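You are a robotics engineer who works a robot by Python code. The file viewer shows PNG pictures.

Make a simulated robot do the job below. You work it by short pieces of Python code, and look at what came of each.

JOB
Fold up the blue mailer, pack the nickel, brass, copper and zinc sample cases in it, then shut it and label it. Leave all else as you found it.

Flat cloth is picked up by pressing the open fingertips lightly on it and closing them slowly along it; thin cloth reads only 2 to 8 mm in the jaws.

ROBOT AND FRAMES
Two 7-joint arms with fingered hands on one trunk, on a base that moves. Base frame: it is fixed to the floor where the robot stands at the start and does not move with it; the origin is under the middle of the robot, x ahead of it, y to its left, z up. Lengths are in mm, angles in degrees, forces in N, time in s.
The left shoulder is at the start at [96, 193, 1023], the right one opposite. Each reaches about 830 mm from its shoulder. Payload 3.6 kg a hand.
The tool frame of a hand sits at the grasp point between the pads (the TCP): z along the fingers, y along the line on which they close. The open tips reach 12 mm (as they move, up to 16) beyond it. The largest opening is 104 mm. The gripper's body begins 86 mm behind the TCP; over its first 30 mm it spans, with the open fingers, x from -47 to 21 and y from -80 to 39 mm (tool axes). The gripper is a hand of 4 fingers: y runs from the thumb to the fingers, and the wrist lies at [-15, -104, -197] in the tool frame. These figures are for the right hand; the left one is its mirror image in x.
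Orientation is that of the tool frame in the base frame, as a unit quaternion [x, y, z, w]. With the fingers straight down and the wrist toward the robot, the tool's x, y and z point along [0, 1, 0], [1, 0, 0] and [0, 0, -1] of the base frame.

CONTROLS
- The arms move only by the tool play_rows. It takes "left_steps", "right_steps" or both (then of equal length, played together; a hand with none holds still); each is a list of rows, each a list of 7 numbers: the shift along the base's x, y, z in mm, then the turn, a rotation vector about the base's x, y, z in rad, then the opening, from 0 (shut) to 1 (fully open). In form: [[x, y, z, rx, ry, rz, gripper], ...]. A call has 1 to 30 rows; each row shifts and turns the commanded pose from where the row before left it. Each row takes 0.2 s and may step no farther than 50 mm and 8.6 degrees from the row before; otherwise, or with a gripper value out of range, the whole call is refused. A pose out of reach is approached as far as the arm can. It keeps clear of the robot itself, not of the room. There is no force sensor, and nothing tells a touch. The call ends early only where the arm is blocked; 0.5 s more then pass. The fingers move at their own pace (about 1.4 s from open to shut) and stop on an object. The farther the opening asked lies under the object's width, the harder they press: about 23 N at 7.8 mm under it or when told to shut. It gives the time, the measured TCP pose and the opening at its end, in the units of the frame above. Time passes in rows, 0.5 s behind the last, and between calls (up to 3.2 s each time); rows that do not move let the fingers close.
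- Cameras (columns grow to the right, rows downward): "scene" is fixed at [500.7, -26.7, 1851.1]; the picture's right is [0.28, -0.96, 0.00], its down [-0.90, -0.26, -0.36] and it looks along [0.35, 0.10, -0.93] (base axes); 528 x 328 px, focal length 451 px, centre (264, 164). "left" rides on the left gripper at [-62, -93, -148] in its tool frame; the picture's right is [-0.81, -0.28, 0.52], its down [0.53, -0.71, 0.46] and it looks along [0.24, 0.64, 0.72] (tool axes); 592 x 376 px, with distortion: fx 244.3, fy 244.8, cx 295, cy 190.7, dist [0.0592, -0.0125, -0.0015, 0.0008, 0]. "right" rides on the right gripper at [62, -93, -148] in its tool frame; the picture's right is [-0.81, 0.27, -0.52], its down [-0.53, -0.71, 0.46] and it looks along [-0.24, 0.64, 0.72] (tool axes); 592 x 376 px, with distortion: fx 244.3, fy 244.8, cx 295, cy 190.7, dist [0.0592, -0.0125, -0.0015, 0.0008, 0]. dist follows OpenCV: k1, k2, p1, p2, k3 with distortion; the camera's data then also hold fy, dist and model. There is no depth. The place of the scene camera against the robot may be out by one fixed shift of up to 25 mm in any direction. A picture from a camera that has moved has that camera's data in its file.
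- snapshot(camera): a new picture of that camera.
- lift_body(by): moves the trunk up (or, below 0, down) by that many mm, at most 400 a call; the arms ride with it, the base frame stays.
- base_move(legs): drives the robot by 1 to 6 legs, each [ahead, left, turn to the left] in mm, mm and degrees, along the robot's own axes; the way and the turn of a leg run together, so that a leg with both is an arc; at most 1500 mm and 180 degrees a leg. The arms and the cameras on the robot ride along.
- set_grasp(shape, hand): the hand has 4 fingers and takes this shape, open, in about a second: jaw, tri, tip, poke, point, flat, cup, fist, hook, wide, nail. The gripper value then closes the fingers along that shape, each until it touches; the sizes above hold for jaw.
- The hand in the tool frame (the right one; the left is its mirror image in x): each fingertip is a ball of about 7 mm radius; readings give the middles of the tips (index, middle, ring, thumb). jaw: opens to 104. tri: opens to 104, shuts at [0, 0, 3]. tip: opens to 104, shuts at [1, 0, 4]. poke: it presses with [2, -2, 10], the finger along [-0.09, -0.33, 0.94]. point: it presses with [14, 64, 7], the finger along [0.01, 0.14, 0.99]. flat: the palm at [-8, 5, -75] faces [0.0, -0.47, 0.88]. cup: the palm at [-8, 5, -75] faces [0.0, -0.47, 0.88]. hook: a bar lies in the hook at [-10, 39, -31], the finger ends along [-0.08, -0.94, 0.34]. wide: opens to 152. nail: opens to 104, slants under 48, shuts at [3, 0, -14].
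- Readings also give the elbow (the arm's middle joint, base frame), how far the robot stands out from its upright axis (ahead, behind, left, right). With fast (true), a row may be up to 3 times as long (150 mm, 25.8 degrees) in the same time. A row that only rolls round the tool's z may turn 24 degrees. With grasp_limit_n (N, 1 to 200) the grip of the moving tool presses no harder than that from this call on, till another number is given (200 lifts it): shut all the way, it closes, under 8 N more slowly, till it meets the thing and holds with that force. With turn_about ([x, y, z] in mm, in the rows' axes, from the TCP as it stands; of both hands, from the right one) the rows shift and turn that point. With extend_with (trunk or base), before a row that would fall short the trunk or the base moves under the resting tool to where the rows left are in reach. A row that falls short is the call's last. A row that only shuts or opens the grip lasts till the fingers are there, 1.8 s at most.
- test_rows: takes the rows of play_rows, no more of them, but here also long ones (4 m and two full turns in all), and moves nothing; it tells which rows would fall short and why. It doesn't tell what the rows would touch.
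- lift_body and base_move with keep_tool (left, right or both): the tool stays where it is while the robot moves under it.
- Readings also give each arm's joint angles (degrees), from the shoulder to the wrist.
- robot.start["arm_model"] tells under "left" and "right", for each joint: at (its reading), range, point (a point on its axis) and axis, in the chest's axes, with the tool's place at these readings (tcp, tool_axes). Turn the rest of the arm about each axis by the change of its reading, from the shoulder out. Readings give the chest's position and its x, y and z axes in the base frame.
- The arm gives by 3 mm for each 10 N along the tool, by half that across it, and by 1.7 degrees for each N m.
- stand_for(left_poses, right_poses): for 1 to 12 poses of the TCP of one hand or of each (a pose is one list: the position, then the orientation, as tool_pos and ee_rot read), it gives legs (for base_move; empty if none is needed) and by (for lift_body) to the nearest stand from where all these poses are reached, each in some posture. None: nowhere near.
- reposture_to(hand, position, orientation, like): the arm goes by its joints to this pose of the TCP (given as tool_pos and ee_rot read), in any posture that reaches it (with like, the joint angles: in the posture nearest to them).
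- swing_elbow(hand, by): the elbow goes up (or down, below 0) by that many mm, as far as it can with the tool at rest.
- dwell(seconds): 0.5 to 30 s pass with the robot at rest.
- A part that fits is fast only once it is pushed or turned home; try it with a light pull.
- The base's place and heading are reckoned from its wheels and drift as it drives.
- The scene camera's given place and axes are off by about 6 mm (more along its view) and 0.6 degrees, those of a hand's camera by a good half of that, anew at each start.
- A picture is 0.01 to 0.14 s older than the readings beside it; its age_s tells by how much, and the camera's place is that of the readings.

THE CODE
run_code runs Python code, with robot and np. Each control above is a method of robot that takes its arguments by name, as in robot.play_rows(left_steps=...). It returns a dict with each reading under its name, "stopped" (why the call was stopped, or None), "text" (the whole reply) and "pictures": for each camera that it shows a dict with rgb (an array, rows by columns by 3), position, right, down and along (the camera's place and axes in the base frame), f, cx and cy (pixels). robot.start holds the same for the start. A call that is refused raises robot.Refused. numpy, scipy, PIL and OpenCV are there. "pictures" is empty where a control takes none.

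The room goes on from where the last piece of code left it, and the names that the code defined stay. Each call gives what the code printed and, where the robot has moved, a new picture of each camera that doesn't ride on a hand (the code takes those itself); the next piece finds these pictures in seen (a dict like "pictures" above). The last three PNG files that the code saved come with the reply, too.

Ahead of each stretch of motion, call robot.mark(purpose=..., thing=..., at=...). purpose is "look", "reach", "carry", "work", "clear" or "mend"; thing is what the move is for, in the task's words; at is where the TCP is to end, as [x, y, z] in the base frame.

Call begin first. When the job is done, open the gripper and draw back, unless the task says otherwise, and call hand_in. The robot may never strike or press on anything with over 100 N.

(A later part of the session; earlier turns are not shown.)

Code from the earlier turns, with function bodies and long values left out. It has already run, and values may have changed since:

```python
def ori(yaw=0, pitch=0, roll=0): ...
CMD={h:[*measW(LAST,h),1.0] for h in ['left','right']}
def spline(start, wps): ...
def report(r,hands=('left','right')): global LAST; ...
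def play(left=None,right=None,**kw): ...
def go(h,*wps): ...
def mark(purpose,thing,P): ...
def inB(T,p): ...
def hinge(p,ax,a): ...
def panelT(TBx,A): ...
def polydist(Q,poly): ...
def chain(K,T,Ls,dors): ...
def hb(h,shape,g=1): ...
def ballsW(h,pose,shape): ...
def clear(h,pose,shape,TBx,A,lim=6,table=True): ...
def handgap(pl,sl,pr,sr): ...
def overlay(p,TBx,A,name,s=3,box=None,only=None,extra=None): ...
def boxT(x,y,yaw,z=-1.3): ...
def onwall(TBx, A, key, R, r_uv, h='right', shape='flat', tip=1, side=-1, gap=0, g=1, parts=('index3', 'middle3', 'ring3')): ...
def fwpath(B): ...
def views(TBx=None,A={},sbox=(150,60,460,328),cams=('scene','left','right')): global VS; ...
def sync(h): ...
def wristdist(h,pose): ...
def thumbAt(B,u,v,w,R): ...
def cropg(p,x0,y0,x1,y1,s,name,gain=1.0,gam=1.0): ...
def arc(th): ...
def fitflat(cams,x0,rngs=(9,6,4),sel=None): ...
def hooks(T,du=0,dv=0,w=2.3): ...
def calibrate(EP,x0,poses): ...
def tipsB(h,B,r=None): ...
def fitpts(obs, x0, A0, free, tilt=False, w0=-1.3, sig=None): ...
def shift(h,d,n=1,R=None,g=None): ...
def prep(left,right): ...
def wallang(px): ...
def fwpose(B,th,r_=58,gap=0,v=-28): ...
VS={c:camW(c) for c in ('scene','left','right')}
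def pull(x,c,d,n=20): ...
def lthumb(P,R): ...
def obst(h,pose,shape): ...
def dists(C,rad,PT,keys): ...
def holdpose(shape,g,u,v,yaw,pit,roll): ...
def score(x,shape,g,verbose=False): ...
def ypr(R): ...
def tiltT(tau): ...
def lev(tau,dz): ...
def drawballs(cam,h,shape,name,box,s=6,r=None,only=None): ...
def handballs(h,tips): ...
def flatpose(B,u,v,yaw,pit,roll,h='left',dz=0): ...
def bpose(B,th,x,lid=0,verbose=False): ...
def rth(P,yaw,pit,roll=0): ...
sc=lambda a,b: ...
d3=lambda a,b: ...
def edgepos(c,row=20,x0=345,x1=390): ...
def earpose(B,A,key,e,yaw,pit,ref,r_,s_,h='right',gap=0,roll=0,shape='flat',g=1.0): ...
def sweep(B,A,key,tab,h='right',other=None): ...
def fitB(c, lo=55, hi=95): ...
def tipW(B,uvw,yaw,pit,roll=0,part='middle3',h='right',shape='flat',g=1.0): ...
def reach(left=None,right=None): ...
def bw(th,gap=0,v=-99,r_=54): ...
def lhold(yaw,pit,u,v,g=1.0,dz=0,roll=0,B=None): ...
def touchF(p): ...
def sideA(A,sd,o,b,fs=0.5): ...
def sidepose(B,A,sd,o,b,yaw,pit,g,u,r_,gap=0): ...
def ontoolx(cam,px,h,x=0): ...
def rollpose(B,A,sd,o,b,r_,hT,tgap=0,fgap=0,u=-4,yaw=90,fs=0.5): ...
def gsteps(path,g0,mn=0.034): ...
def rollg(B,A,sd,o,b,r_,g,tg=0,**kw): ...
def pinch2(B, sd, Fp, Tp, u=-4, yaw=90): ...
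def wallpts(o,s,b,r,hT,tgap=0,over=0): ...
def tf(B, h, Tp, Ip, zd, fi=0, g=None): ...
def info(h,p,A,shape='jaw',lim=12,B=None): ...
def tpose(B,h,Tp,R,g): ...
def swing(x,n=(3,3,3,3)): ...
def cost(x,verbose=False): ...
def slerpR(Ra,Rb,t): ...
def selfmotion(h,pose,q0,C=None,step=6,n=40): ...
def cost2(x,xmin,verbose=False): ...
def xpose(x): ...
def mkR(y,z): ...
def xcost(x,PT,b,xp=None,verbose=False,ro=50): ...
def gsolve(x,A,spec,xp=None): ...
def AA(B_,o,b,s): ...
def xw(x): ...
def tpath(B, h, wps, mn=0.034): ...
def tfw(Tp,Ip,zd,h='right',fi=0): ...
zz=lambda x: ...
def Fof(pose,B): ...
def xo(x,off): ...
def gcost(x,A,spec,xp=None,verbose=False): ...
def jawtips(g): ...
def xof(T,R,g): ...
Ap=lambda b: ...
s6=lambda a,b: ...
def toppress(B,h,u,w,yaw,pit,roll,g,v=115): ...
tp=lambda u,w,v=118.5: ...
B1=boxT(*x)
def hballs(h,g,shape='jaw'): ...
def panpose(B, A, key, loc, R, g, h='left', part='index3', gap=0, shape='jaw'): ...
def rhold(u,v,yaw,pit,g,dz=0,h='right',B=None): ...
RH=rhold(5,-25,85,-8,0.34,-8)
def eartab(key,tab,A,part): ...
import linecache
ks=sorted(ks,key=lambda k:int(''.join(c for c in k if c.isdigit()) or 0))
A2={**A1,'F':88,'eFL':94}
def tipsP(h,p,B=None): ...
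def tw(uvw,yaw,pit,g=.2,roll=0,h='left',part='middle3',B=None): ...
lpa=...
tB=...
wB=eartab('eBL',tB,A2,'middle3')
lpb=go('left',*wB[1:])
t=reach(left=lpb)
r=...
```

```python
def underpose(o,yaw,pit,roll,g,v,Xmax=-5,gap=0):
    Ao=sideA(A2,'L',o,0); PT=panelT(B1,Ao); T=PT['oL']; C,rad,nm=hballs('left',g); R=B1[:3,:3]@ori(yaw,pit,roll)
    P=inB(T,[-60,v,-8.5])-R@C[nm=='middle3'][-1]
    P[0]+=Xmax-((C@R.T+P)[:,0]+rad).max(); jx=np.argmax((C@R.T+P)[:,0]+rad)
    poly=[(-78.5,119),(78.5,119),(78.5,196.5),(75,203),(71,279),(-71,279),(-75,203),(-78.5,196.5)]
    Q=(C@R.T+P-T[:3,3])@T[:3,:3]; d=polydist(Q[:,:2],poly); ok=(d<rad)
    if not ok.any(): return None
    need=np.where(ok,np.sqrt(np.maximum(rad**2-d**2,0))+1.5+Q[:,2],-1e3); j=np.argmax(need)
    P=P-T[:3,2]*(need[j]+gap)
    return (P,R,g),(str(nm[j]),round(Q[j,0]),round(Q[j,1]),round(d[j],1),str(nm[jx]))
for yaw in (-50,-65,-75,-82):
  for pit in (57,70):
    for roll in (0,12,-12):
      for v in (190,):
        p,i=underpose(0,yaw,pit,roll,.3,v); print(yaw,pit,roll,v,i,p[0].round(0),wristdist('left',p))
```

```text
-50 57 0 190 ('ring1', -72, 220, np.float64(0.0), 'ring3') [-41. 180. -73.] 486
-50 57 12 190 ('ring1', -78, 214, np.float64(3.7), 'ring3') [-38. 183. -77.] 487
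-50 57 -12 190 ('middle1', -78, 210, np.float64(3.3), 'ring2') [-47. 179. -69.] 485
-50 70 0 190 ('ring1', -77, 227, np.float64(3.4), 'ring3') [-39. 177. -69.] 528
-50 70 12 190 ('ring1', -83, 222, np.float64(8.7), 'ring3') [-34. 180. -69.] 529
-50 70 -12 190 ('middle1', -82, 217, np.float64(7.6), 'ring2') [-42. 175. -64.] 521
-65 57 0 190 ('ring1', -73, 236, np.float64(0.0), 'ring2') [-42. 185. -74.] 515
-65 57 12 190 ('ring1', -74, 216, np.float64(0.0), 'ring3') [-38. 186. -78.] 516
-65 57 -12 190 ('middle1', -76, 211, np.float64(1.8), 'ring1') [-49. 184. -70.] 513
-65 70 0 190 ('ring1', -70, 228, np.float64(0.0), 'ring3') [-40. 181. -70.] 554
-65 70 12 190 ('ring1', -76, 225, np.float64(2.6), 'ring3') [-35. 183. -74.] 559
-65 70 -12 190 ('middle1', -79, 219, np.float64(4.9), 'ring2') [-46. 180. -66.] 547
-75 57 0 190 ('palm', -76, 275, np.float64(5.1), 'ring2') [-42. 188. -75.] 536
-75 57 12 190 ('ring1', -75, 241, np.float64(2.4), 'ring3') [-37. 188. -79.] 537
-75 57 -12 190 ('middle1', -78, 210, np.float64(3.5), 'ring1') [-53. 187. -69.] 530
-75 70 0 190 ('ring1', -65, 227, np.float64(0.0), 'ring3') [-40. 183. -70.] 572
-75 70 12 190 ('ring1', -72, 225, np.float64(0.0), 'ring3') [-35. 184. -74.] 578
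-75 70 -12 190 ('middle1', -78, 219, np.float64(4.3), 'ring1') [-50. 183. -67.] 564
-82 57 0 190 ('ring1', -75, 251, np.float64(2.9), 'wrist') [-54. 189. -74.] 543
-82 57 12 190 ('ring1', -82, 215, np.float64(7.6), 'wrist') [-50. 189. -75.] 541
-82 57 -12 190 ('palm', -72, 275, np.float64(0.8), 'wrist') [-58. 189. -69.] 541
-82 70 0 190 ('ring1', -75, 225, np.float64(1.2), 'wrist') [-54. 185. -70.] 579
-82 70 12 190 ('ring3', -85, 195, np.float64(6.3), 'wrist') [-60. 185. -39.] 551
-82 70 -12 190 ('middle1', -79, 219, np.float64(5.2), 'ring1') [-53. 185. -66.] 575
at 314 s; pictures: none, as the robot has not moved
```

```python
for g in (.3,.62):
 for yaw in (-58,-70):
  for pit in (60,70):
      for v in (150,170,230):
        p,i=underpose(0,yaw,pit,0,g,v); print(g,yaw,pit,v,i,p[0].round(0),wristdist('left',p),clear('left',p,'jaw',B1,A2,lim=8),tipsP('left',p)[2].round(0))
```

```text
0.3 -58 60 150 ('middle1', -80, 168, np.float64(1.6), 'ring3') [-41. 142. -73.] 499 {'oL': (-0.0, 'middle1', 'out'), 'sL': (0.5, 'ring1', 'out'), 'iL': (1.6, 'ring1', 'out'), 'table': (6.5, 'ring2')} [-56. 161. -51.]
0.3 -58 60 170 ('ring1', -69, 202, np.float64(0.0), 'ring3') [-41. 162. -73.] 504 {'oL': (0.1, 'middle1', 'out'), 'sL': (-0.0, 'ring1', 'out'), 'iL': (0.0, 'ring1', 'out'), 'table': (6.4, 'ring2')} [-57. 181. -51.]
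0.3 -58 60 230 ('ring1', -72, 262, np.float64(0.4), 'ring3') [-41. 222. -73.] 525 {'iL': (-0.0, 'ring1', 'out'), 'table': (6.4, 'ring2')} [-61. 241. -51.]
0.3 -58 70 150 ('ring1', -71, 188, np.float64(0.0), 'ring3') [-40. 139. -70.] 531 {'oL': (-0.0, 'ring1', 'out'), 'sL': (1.7, 'ring1', 'out'), 'iL': (3.7, 'ring1', 'out'), 'table': (7.6, 'ring3')} [-56. 161. -46.]
0.3 -58 70 170 ('ring1', -72, 208, np.float64(0.0), 'ring3') [-40. 159. -70.] 536 {'oL': (0.8, 'middle1', 'out'), 'sL': (1.3, 'ring1', 'out'), 'iL': (-0.0, 'ring1', 'out'), 'table': (7.6, 'ring3')} [-57. 181. -46.]
0.3 -58 70 230 ('ring1', -76, 268, np.float64(4.2), 'ring3') [-40. 219. -69.] 554 {'iL': (-0.0, 'ring1', 'out'), 'table': (7.4, 'ring3')} [-61. 241. -45.]
0.3 -70 60 150 ('middle1', -81, 179, np.float64(2.9), 'ring2') [-42. 145. -74.] 521 {'oL': (-0.0, 'middle1', 'out'), 'sL': (1.1, 'ring1', 'out'), 'iL': (1.3, 'ring1', 'out'), 'table': (6.3, 'ring2')} [-56. 158. -52.]
0.3 -70 60 170 ('middle1', -79, 190, np.float64(0.8), 'ring2') [-42. 165. -73.] 527 {'oL': (-0.0, 'middle1', 'out'), 'sL': (0.3, 'ring1', 'out'), 'iL': (0.4, 'ring1', 'out'), 'table': (6.2, 'ring2')} [-57. 178. -51.]
0.3 -70 60 230 ('ring1', -68, 261, np.float64(0.0), 'ring2') [-42. 225. -73.] 549 {'iL': (-0.0, 'ring1', 'out'), 'table': (6.1, 'ring2')} [-61. 238. -51.]
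0.3 -70 70 150 ('middle1', -80, 177, np.float64(1.6), 'ring3') [-40. 142. -71.] 552 {'oL': (-0.0, 'middle1', 'out'), 'sL': (2.8, 'ring1', 'out'), 'iL': (4.4, 'ring1', 'out'), 'table': (6.6, 'ring2')} [-56. 158. -47.]
0.3 -70 70 170 ('middle1', -81, 197, np.float64(2.8), 'ring3') [-40. 162. -71.] 557 {'oL': (0.0, 'middle1', 'out'), 'sL': (1.5, 'middle1', 'out'), 'iL': (0.8, 'ring1', 'out'), 'table': (6.6, 'ring2')} [-57. 178. -47.]
0.3 -70 70 230 ('ring1', -70, 268, np.float64(0.0), 'ring3') [-40. 222. -70.] 577 {'iL': (-0.0, 'ring1', 'out'), 'table': (6.6, 'ring2')} [-61. 238. -46.]
0.62 -58 60 150 ('ring1', -72, 191, np.float64(0.0), 'ring3') [-46. 150. -81.] 506 {'oL': (-0.0, 'ring1', 'out'), 'sL': (1.6, 'ring1', 'out'), 'iL': (2.5, 'ring1', 'out'), 'table': (7.7, 'ring3')} [-56. 161. -45.]
0.62 -58 60 170 ('ring1', -73, 211, np.float64(0.0), 'ring3') [-46. 170. -81.] 512 {'oL': (1.2, 'middle1', 'out'), 'sL': (2.6, 'ring1', 'out'), 'iL': (-0.0, 'ring1', 'out'), 'table': (7.7, 'ring3')} [-57. 181. -45.]
0.62 -58 60 230 ('ring1', -77, 270, np.float64(5.3), 'ring3') [-46. 230. -79.] 532 {'iL': (-0.0, 'ring1', 'out'), 'table': (7.6, 'ring3')} [-61. 241. -43.]
0.62 -58 70 150 ('ring1', -75, 196, np.float64(0.0), 'ring3') [-43. 144. -78.] 538 {'oL': (-0.0, 'ring1', 'out'), 'sL': (0.0, 'ring1', 'out'), 'iL': (2.5, 'ring1', 'out'), 'table': (7.3, 'ring3')} [-56. 162. -39.]
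0.62 -58 70 170 ('ring1', -76, 215, np.float64(1.7), 'ring3') [-43. 164. -77.] 543 {'oL': (3.3, 'middle1', 'out'), 'sL': (4.8, 'ring2', 'out'), 'iL': (-0.0, 'ring1', 'out'), 'table': (7.3, 'ring3')} [-57. 182. -38.]
0.62 -58 70 230 ('ring1', -80, 275, np.float64(8.4), 'ring3') [-43. 224. -73.] 559 {'iL': (0.0, 'ring1', 'out'), 'table': (6.1, 'ring3')} [-61. 241. -34.]
0.62 -70 60 150 ('middle1', -81, 178, np.float64(2.6), 'ring3') [-44. 154. -82.] 530 {'oL': (0.0, 'middle1', 'out'), 'sL': (2.8, 'ring1', 'out'), 'iL': (3.5, 'ring1', 'out'), 'table': (6.8, 'ring2')} [-56. 158. -46.]
0.62 -70 60 170 ('middle1', -82, 198, np.float64(4.0), 'ring3') [-44. 174. -82.] 536 {'oL': (-0.0, 'middle1', 'out'), 'sL': (1.7, 'middle1', 'out'), 'iL': (0.8, 'ring1', 'out'), 'table': (6.8, 'ring2')} [-57. 178. -46.]
0.62 -70 60 230 ('ring1', -70, 270, np.float64(0.0), 'ring3') [-44. 233. -81.] 558 {'iL': (-0.0, 'ring1', 'out'), 'table': (6.7, 'ring3')} [-61. 238. -45.]
0.62 -70 70 150 ('middle1', -83, 184, np.float64(4.5), 'ring3') [-42. 148. -79.] 560 {'oL': (-0.0, 'middle1', 'out'), 'sL': (1.6, 'ring1', 'out'), 'iL': (3.7, 'ring1', 'out'), 'table': (6.9, 'ring3')} [-56. 159. -40.]
0.62 -70 70 170 ('ring1', -68, 216, np.float64(0.0), 'ring3') [-42. 168. -78.] 564 {'oL': (1.8, 'middle1', 'out'), 'sL': (1.8, 'middle1', 'out'), 'iL': (-0.0, 'ring1', 'out'), 'table': (6.6, 'ring3')} [-57. 179. -39.]
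0.62 -70 70 230 ('ring1', -72, 276, np.float64(0.8), 'ring3') [-42. 228. -77.] 585 {'iL': (-0.0, 'ring1', 'out'), 'table': (6.6, 'ring3')} [-61. 238. -38.]
at 314 s; pictures: none, as the robot has not moved
```

```python
u0,i0=underpose(0,-65,60,0,.3,176,-5.5,8); u1,i1=underpose(10,-65,60,0,.3,182,-5.5); u2,i2=underpose(27,-66,59,0,.3,208,-4)
print(i0,i1,i2)
wS=[(*u1,3),(*u2,3)]
for o,yaw,pit,g,u,r_,n in [(52,74,57,.36,-34,50,3),(72,84,58,.5,-8,58,3),(87,88,58,.62,4,60,3)]:
    p,i,Ao=sidepose(B1,A2,'L',o,0,yaw,pit,g,u,r_,0); wS.append((*p,n))
t0=tipsP('left',u0)[1]; print(t0)
lpa=go('left',(*wB[3][:3],3),(*tw((24,140,56),-84,30),2),(*tw((-35,190,66),-78,44,.25),3),(*tw((-108,196,30),-68,55,.3),3),(*tw((-118,186,-42),-65,60,.3),2),(*tw(t0+[-22,6,-4],-65,60,.3),2),(*u0,2))
lpa=gsteps(lpa,CMD['left'][2])
for k,p in enumerate(lpa):
    print(k,tipsP('left',p)[1].round(0),round(p[2],2),wristdist('left',p),clear('left',p,'jaw',B1,A2,lim=12),obst('left',p,'jaw'))
lpb=gsteps(spline(lpa[-1],wS),lpa[-1][2])
def fito(p,A,b=0,lo=0):
    C,rad,nm=ballsW('left',p,'jaw'); best=None
    for o in np.arange(110,-1,-1.):
        D=dists(C,rad,panelT(B1,sideA(A,'L',o,b)),['oL','sL','iL']); d=np.min([D[k] for k in D],0)
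        if d.min()<0: 
            j=np.argmin(d); T=panelT(B1,sideA(A,'L',o,b))['oL']; return o,str(nm[j]),((C[j]-T[:3,3])@T[:3,:3]).round(0)
for k,p in enumerate(lpb):
    c=clear('left',p,'jaw',B1,A2,lim=12); print(k,tipsP('left',p)[1].round(0),round(p[2],2),wristdist('left',p),fito(p,A2),{k:c[k] for k in c if k not in('oL','sL','iL')})
print(reach(left=lpa)); print(reach(left=lpa[::2]+lpb))
```

```text
('middle1', -81, 195, np.float64(2.4), 'ring2') ('middle1', -81, 208, np.float64(6.6), 'ring2') ('middle1', -81, 244, np.float64(7.8), 'ring2')
[-71.36 175.33 -62.06]
0 [33. 78. 51.] 0.2 420 {'eBL': (-8.5, 'th3', 'out')} {}
1 [27. 90. 51.] 0.2 421 {'eBL': (-2.8, 'th3', 'out')} {}
2 [ 23. 103.  52.] 0.2 425 {'eFL': (8.2, 'index3', 'in'), 'eBL': (0.5, 'ring3', 'in')} {}
3 [ 24. 121.  54.] 0.2 433 {'eFL': (10.7, 'index3', 'out'), 'eBL': (-8.0, 'ring2', 'out')} {}
4 [ 24. 140.  56.] 0.2 444 {'eBL': (8.0, 'middle2', 'out')} {}
5 [ 13. 161.  59.] 0.2 447 {} {}
6 [-11. 181.  62.] 0.2 441 {} {}
7 [-35. 190.  66.] 0.25 432 {} {}
8 [-62. 194.  61.] 0.25 423 {} {}
9 [-91. 196.  47.] 0.25 421 {} {}
10 [-108.  196.   30.] 0.3 432 {} {}
11 [-115.  192.   -6.] 0.3 465 {} {}
12 [-118.  186.  -42.] 0.3 497 {} {}
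13 [-109.  183.  -59.] 0.3 513 {} {}
14 [-93. 181. -66.] 0.3 524 {} {}
15 [-80. 178. -65.] 0.3 526 {'sL': (11.9, 'ring1', 'out'), 'iL': (10.6, 'ring1', 'out')} {}
16 [-71. 175. -62.] 0.3 526 {'oL': (7.9, 'middle1', 'out'), 'sL': (8.7, 'ring1', 'out'), 'iL': (8.0, 'ring1', 'out'), 'table': (8.2, 'ring2')} {}
0 [-71. 178. -57.] 0.3 522 None {'table': (7.2, 'ring2')}
1 [-72. 183. -47.] 0.3 516 (np.float64(4.0), 'ring1', array([-67., 215., -11.])) {'table': (6.3, 'ring2')}
2 [-72. 189. -36.] 0.3 508 (np.float64(9.0), 'ring1', array([-67., 221., -10.])) {'table': (6.1, 'ring2')}
3 [-72. 198. -24.] 0.3 501 (np.float64(15.0), 'middle1', array([-81., 219.,  -8.])) {'table': (5.8, 'ring2')}
4 [-72. 208. -10.] 0.3 494 (np.float64(20.0), 'middle1', array([-81., 233.,  -7.])) {'table': (5.2, 'ring3')}
5 [-72. 215.   7.] 0.3 483 (np.float64(27.0), 'middle1', array([-81., 244.,  -8.])) {'table': (9.2, 'ring3')}
6 [-64. 217.  33.] 0.3 468 (np.float64(38.0), 'middle1', array([-72., 259., -11.])) {}
7 [-48. 217.  68.] 0.34 458 (np.float64(47.0), 'middle1', array([-55., 281., -11.])) {}
8 [-34. 218.  92.] 0.34 457 (np.float64(51.0), 'middle2', array([-36., 276.,  -8.])) {}
9 [-24. 208. 110.] 0.41 461 (np.float64(57.0), 'middle2', array([-25., 277.,  -7.])) {}
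10 [-15. 191. 123.] 0.45 465 (np.float64(65.0), 'middle2', array([-15., 279.,  -8.])) {}
11 [ -8. 173. 132.] 0.5 468 (np.float64(72.0), 'middle2', array([ -8., 280.,  -9.])) {}
12 [ -3. 159. 137.] 0.54 470 (np.float64(77.0), 'index3', array([-19., 261.,  -7.])) {}
13 [  2. 144. 141.] 0.58 471 (np.float64(83.0), 'index3', array([-15., 261.,  -8.])) {}
14 [  4. 135. 143.] 0.62 472 (np.float64(87.0), 'index3', array([-13., 263.,  -8.])) {}
every row is in reach
every row is in reach
at 314 s; pictures: scene
```

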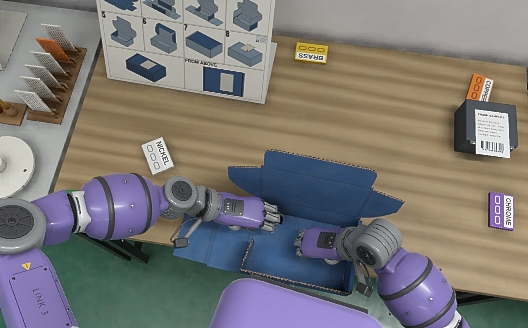

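```python
r=robot.dwell(seconds=6)
mark('reach','left side wall of the blue mailer',lpa[-1][0])
r=play(left=lpa)
views(B1,A2); print('B',fitB(VS['scene'],55,99)); print(tipsB('left',B1).round(1))
```

```text
t 324.1 stopped: None chest [323.7, -60.2, 1194.7]
left W [-40.77 170.97 -80.48] err [1.33 0.85 0.41] [ 0.08  0.01 -0.05] w 28.5 q [60.8, 51.3, -107.6, 70.2, 34.6, 74.6, 9.0] 
   tips [[-5.7, 22.5, 3.7], [10.8, 23.4, 4.3], [27.2, 24.3, 0.6], [0.9, -22.5, 3.7]]
B 84.25
[[ -85.3  169.5  -61.6]
 [ -69.9  175.6  -61.1]
 [ -56.2  185.   -58.4]
 [ -88.8  192.7 -100.5]]
at 324 s; pictures: scene, a.png, b.png, c.png
```

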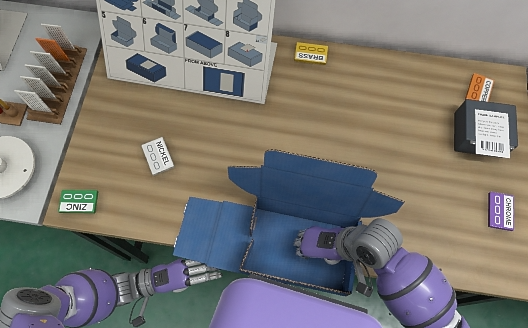

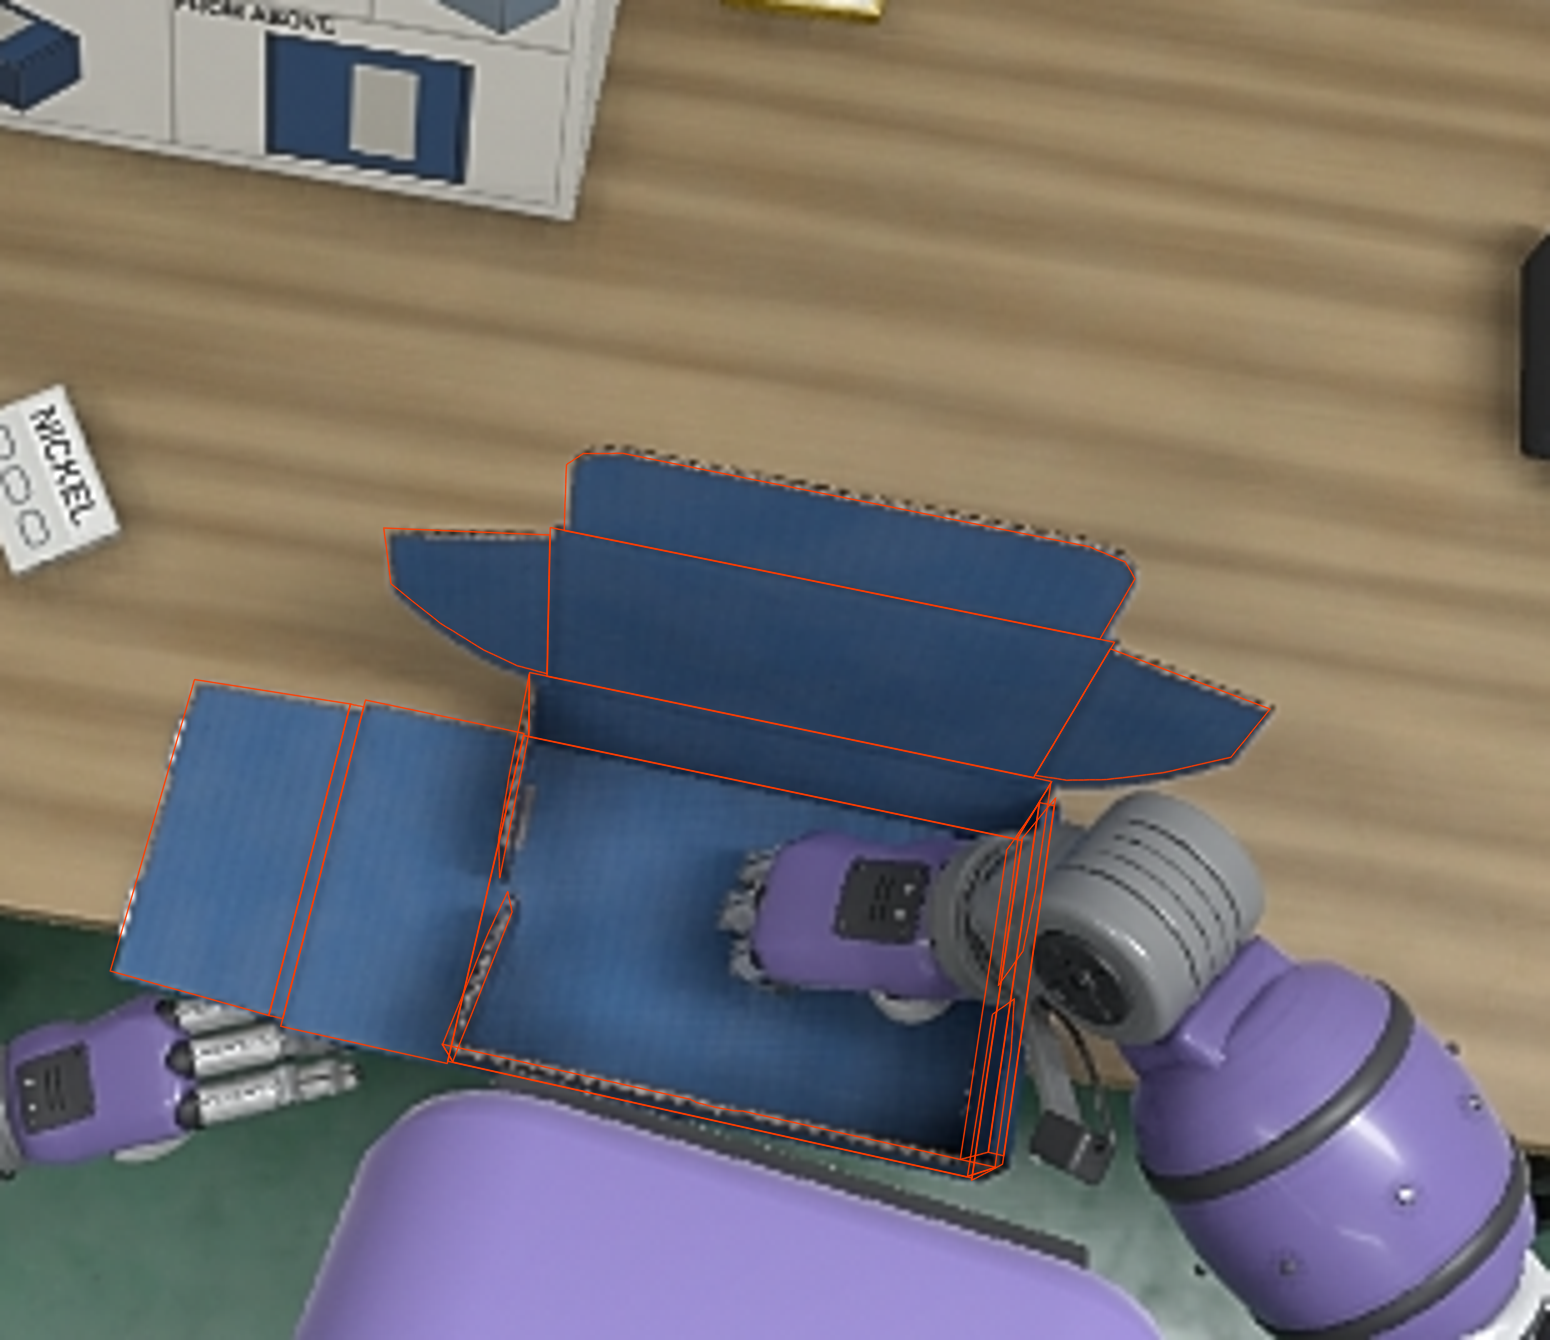

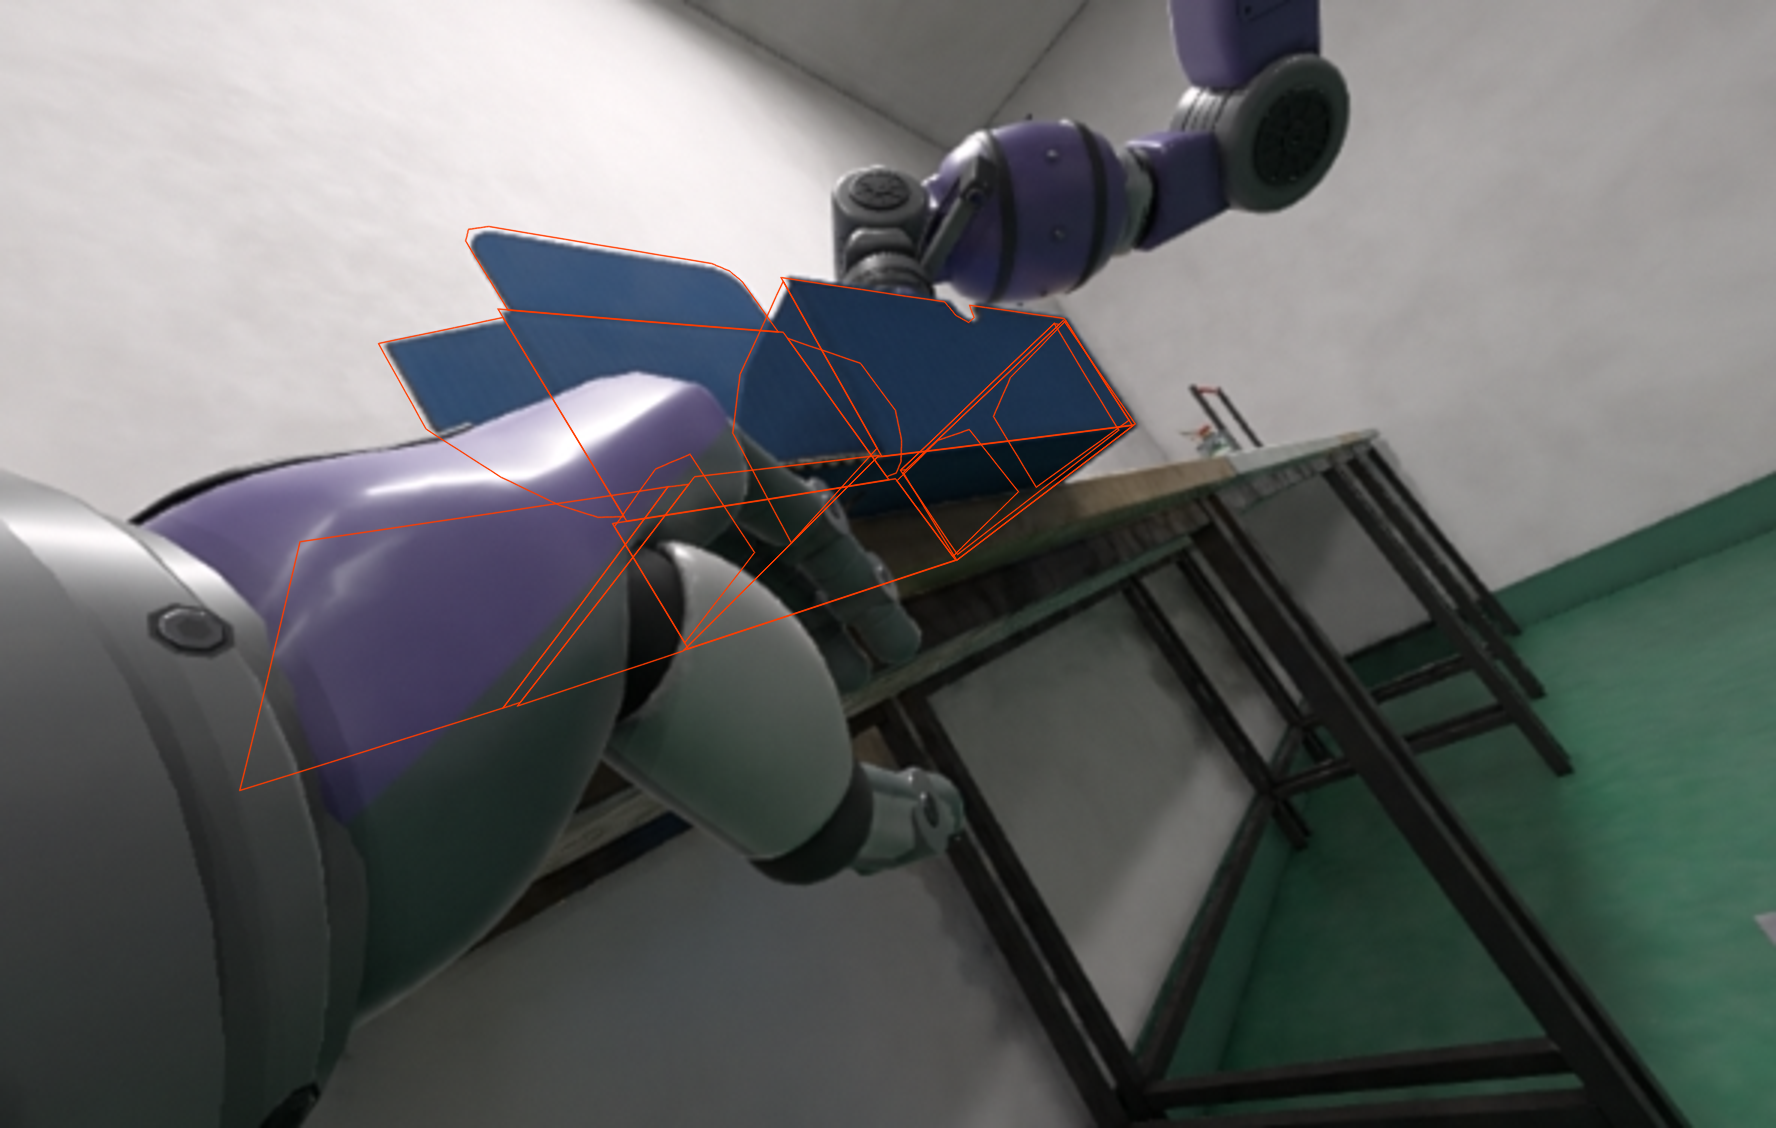

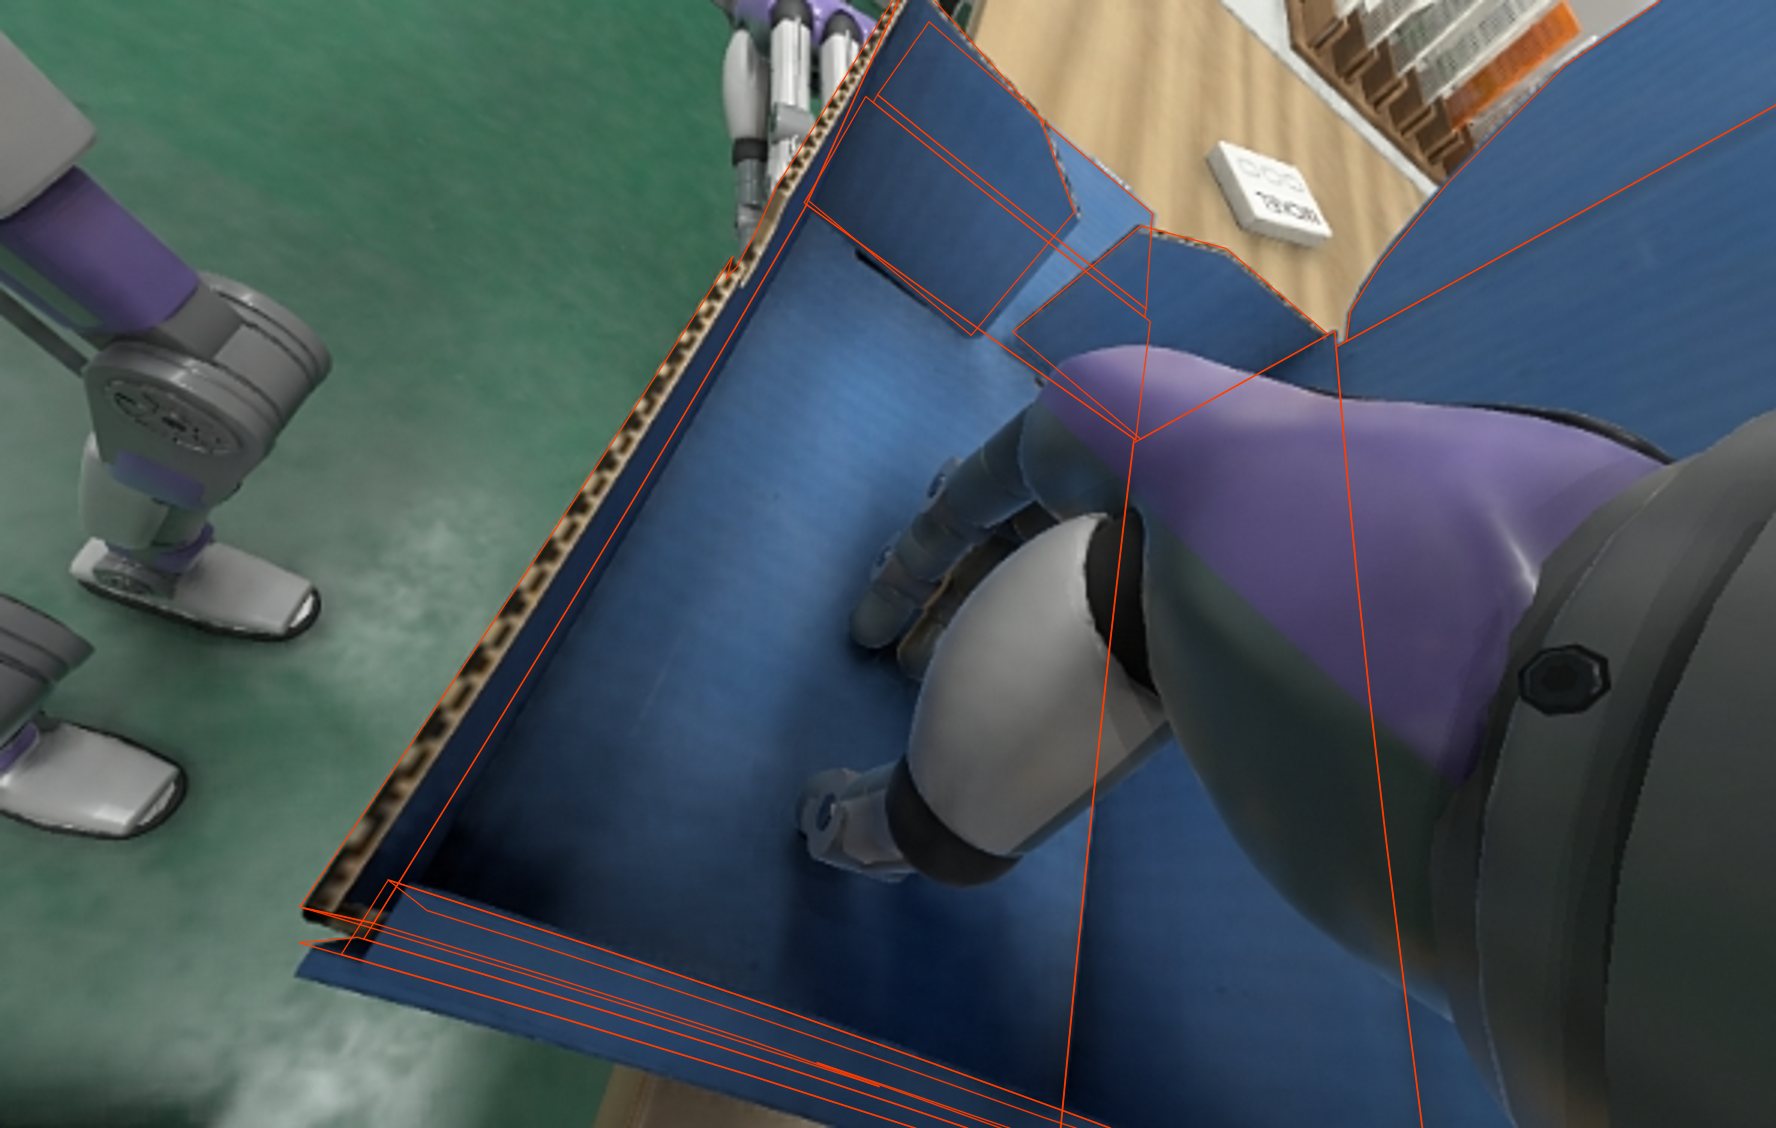

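```python
wR=[]
for o,b,r_,tg,n in ((86,36,54,17,3),(89,62,52,0,3),(90,88,52,0,3)):
    p,pit,Ao,hT=rollg(B1,A2,'L',o,b,r_,0.62,tg,u=-2); wR.append((p[0],p[1],0.62,n)); print(b,p[0].round(0),round(pit),round(hT),info('left',p,Ao,lim=6),handgap(p,'jaw',RH,'jaw')[0])
lpb=gsteps(go('left',*wS,*wR),CMD['left'][2]); t=reach(left=lpb); print(len(lpb),t)
if t.startswith('every'):
    mark('work','blue mailer: raise the left side wall and roll it over',lpb[-1][0])
    r=play(left=lpb); print(tipsB('left',B1).round(1))
    views(B1,Ao); print('B',fitB(VS['scene'],55,99))
```

```text
36 [ 40. 110. 103.] 52 74 P[ 40. 110. 103.] g0.62 wr[ 68. 329. 141.] wd464 {'iL': (-0.0, 'middle3', 'out')} {} 103.9
62 [39. 87. 87.] 48 58 P[39. 87. 87.] g0.62 wr[ 66. 302. 141.] wd457 {'oL': (0.2, 'th3', 'out'), 'iL': (-0.5, 'middle3', 'out')} {} 74.4
88 [38. 80. 71.] 35 49 P[38. 80. 71.] g0.62 wr[ 65. 276. 174.] wd434 {'oL': (0.2, 'th3', 'out'), 'iL': (-0.8, 'index3', 'out')} {} 55.2
24 every row is in reach
t 329.3 stopped: None chest [324.0, -60.0, 1194.5]
left W [39.21 82.62 71.62] err [0.97 2.98 0.26] [-0.11 -0.12  0.12] w 67.0 q [107.0, 52.8, -116.5, 99.5, -3.0, 39.8, 61.0] 
   tips [[-6.0, 39.1, 3.7], [11.1, 39.3, 3.9], [27.8, 40.1, -0.9], [0.1, -39.4, 2.0]]
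[[ -7.2  67.3  92.1]
 [  9.9  67.   92.1]
 [ 26.6  69.1  96.6]
 [ -1.1 132.8  48.9]]
B 83.75
at 329 s; pictures: scene, a.png, b.png, c.png
```

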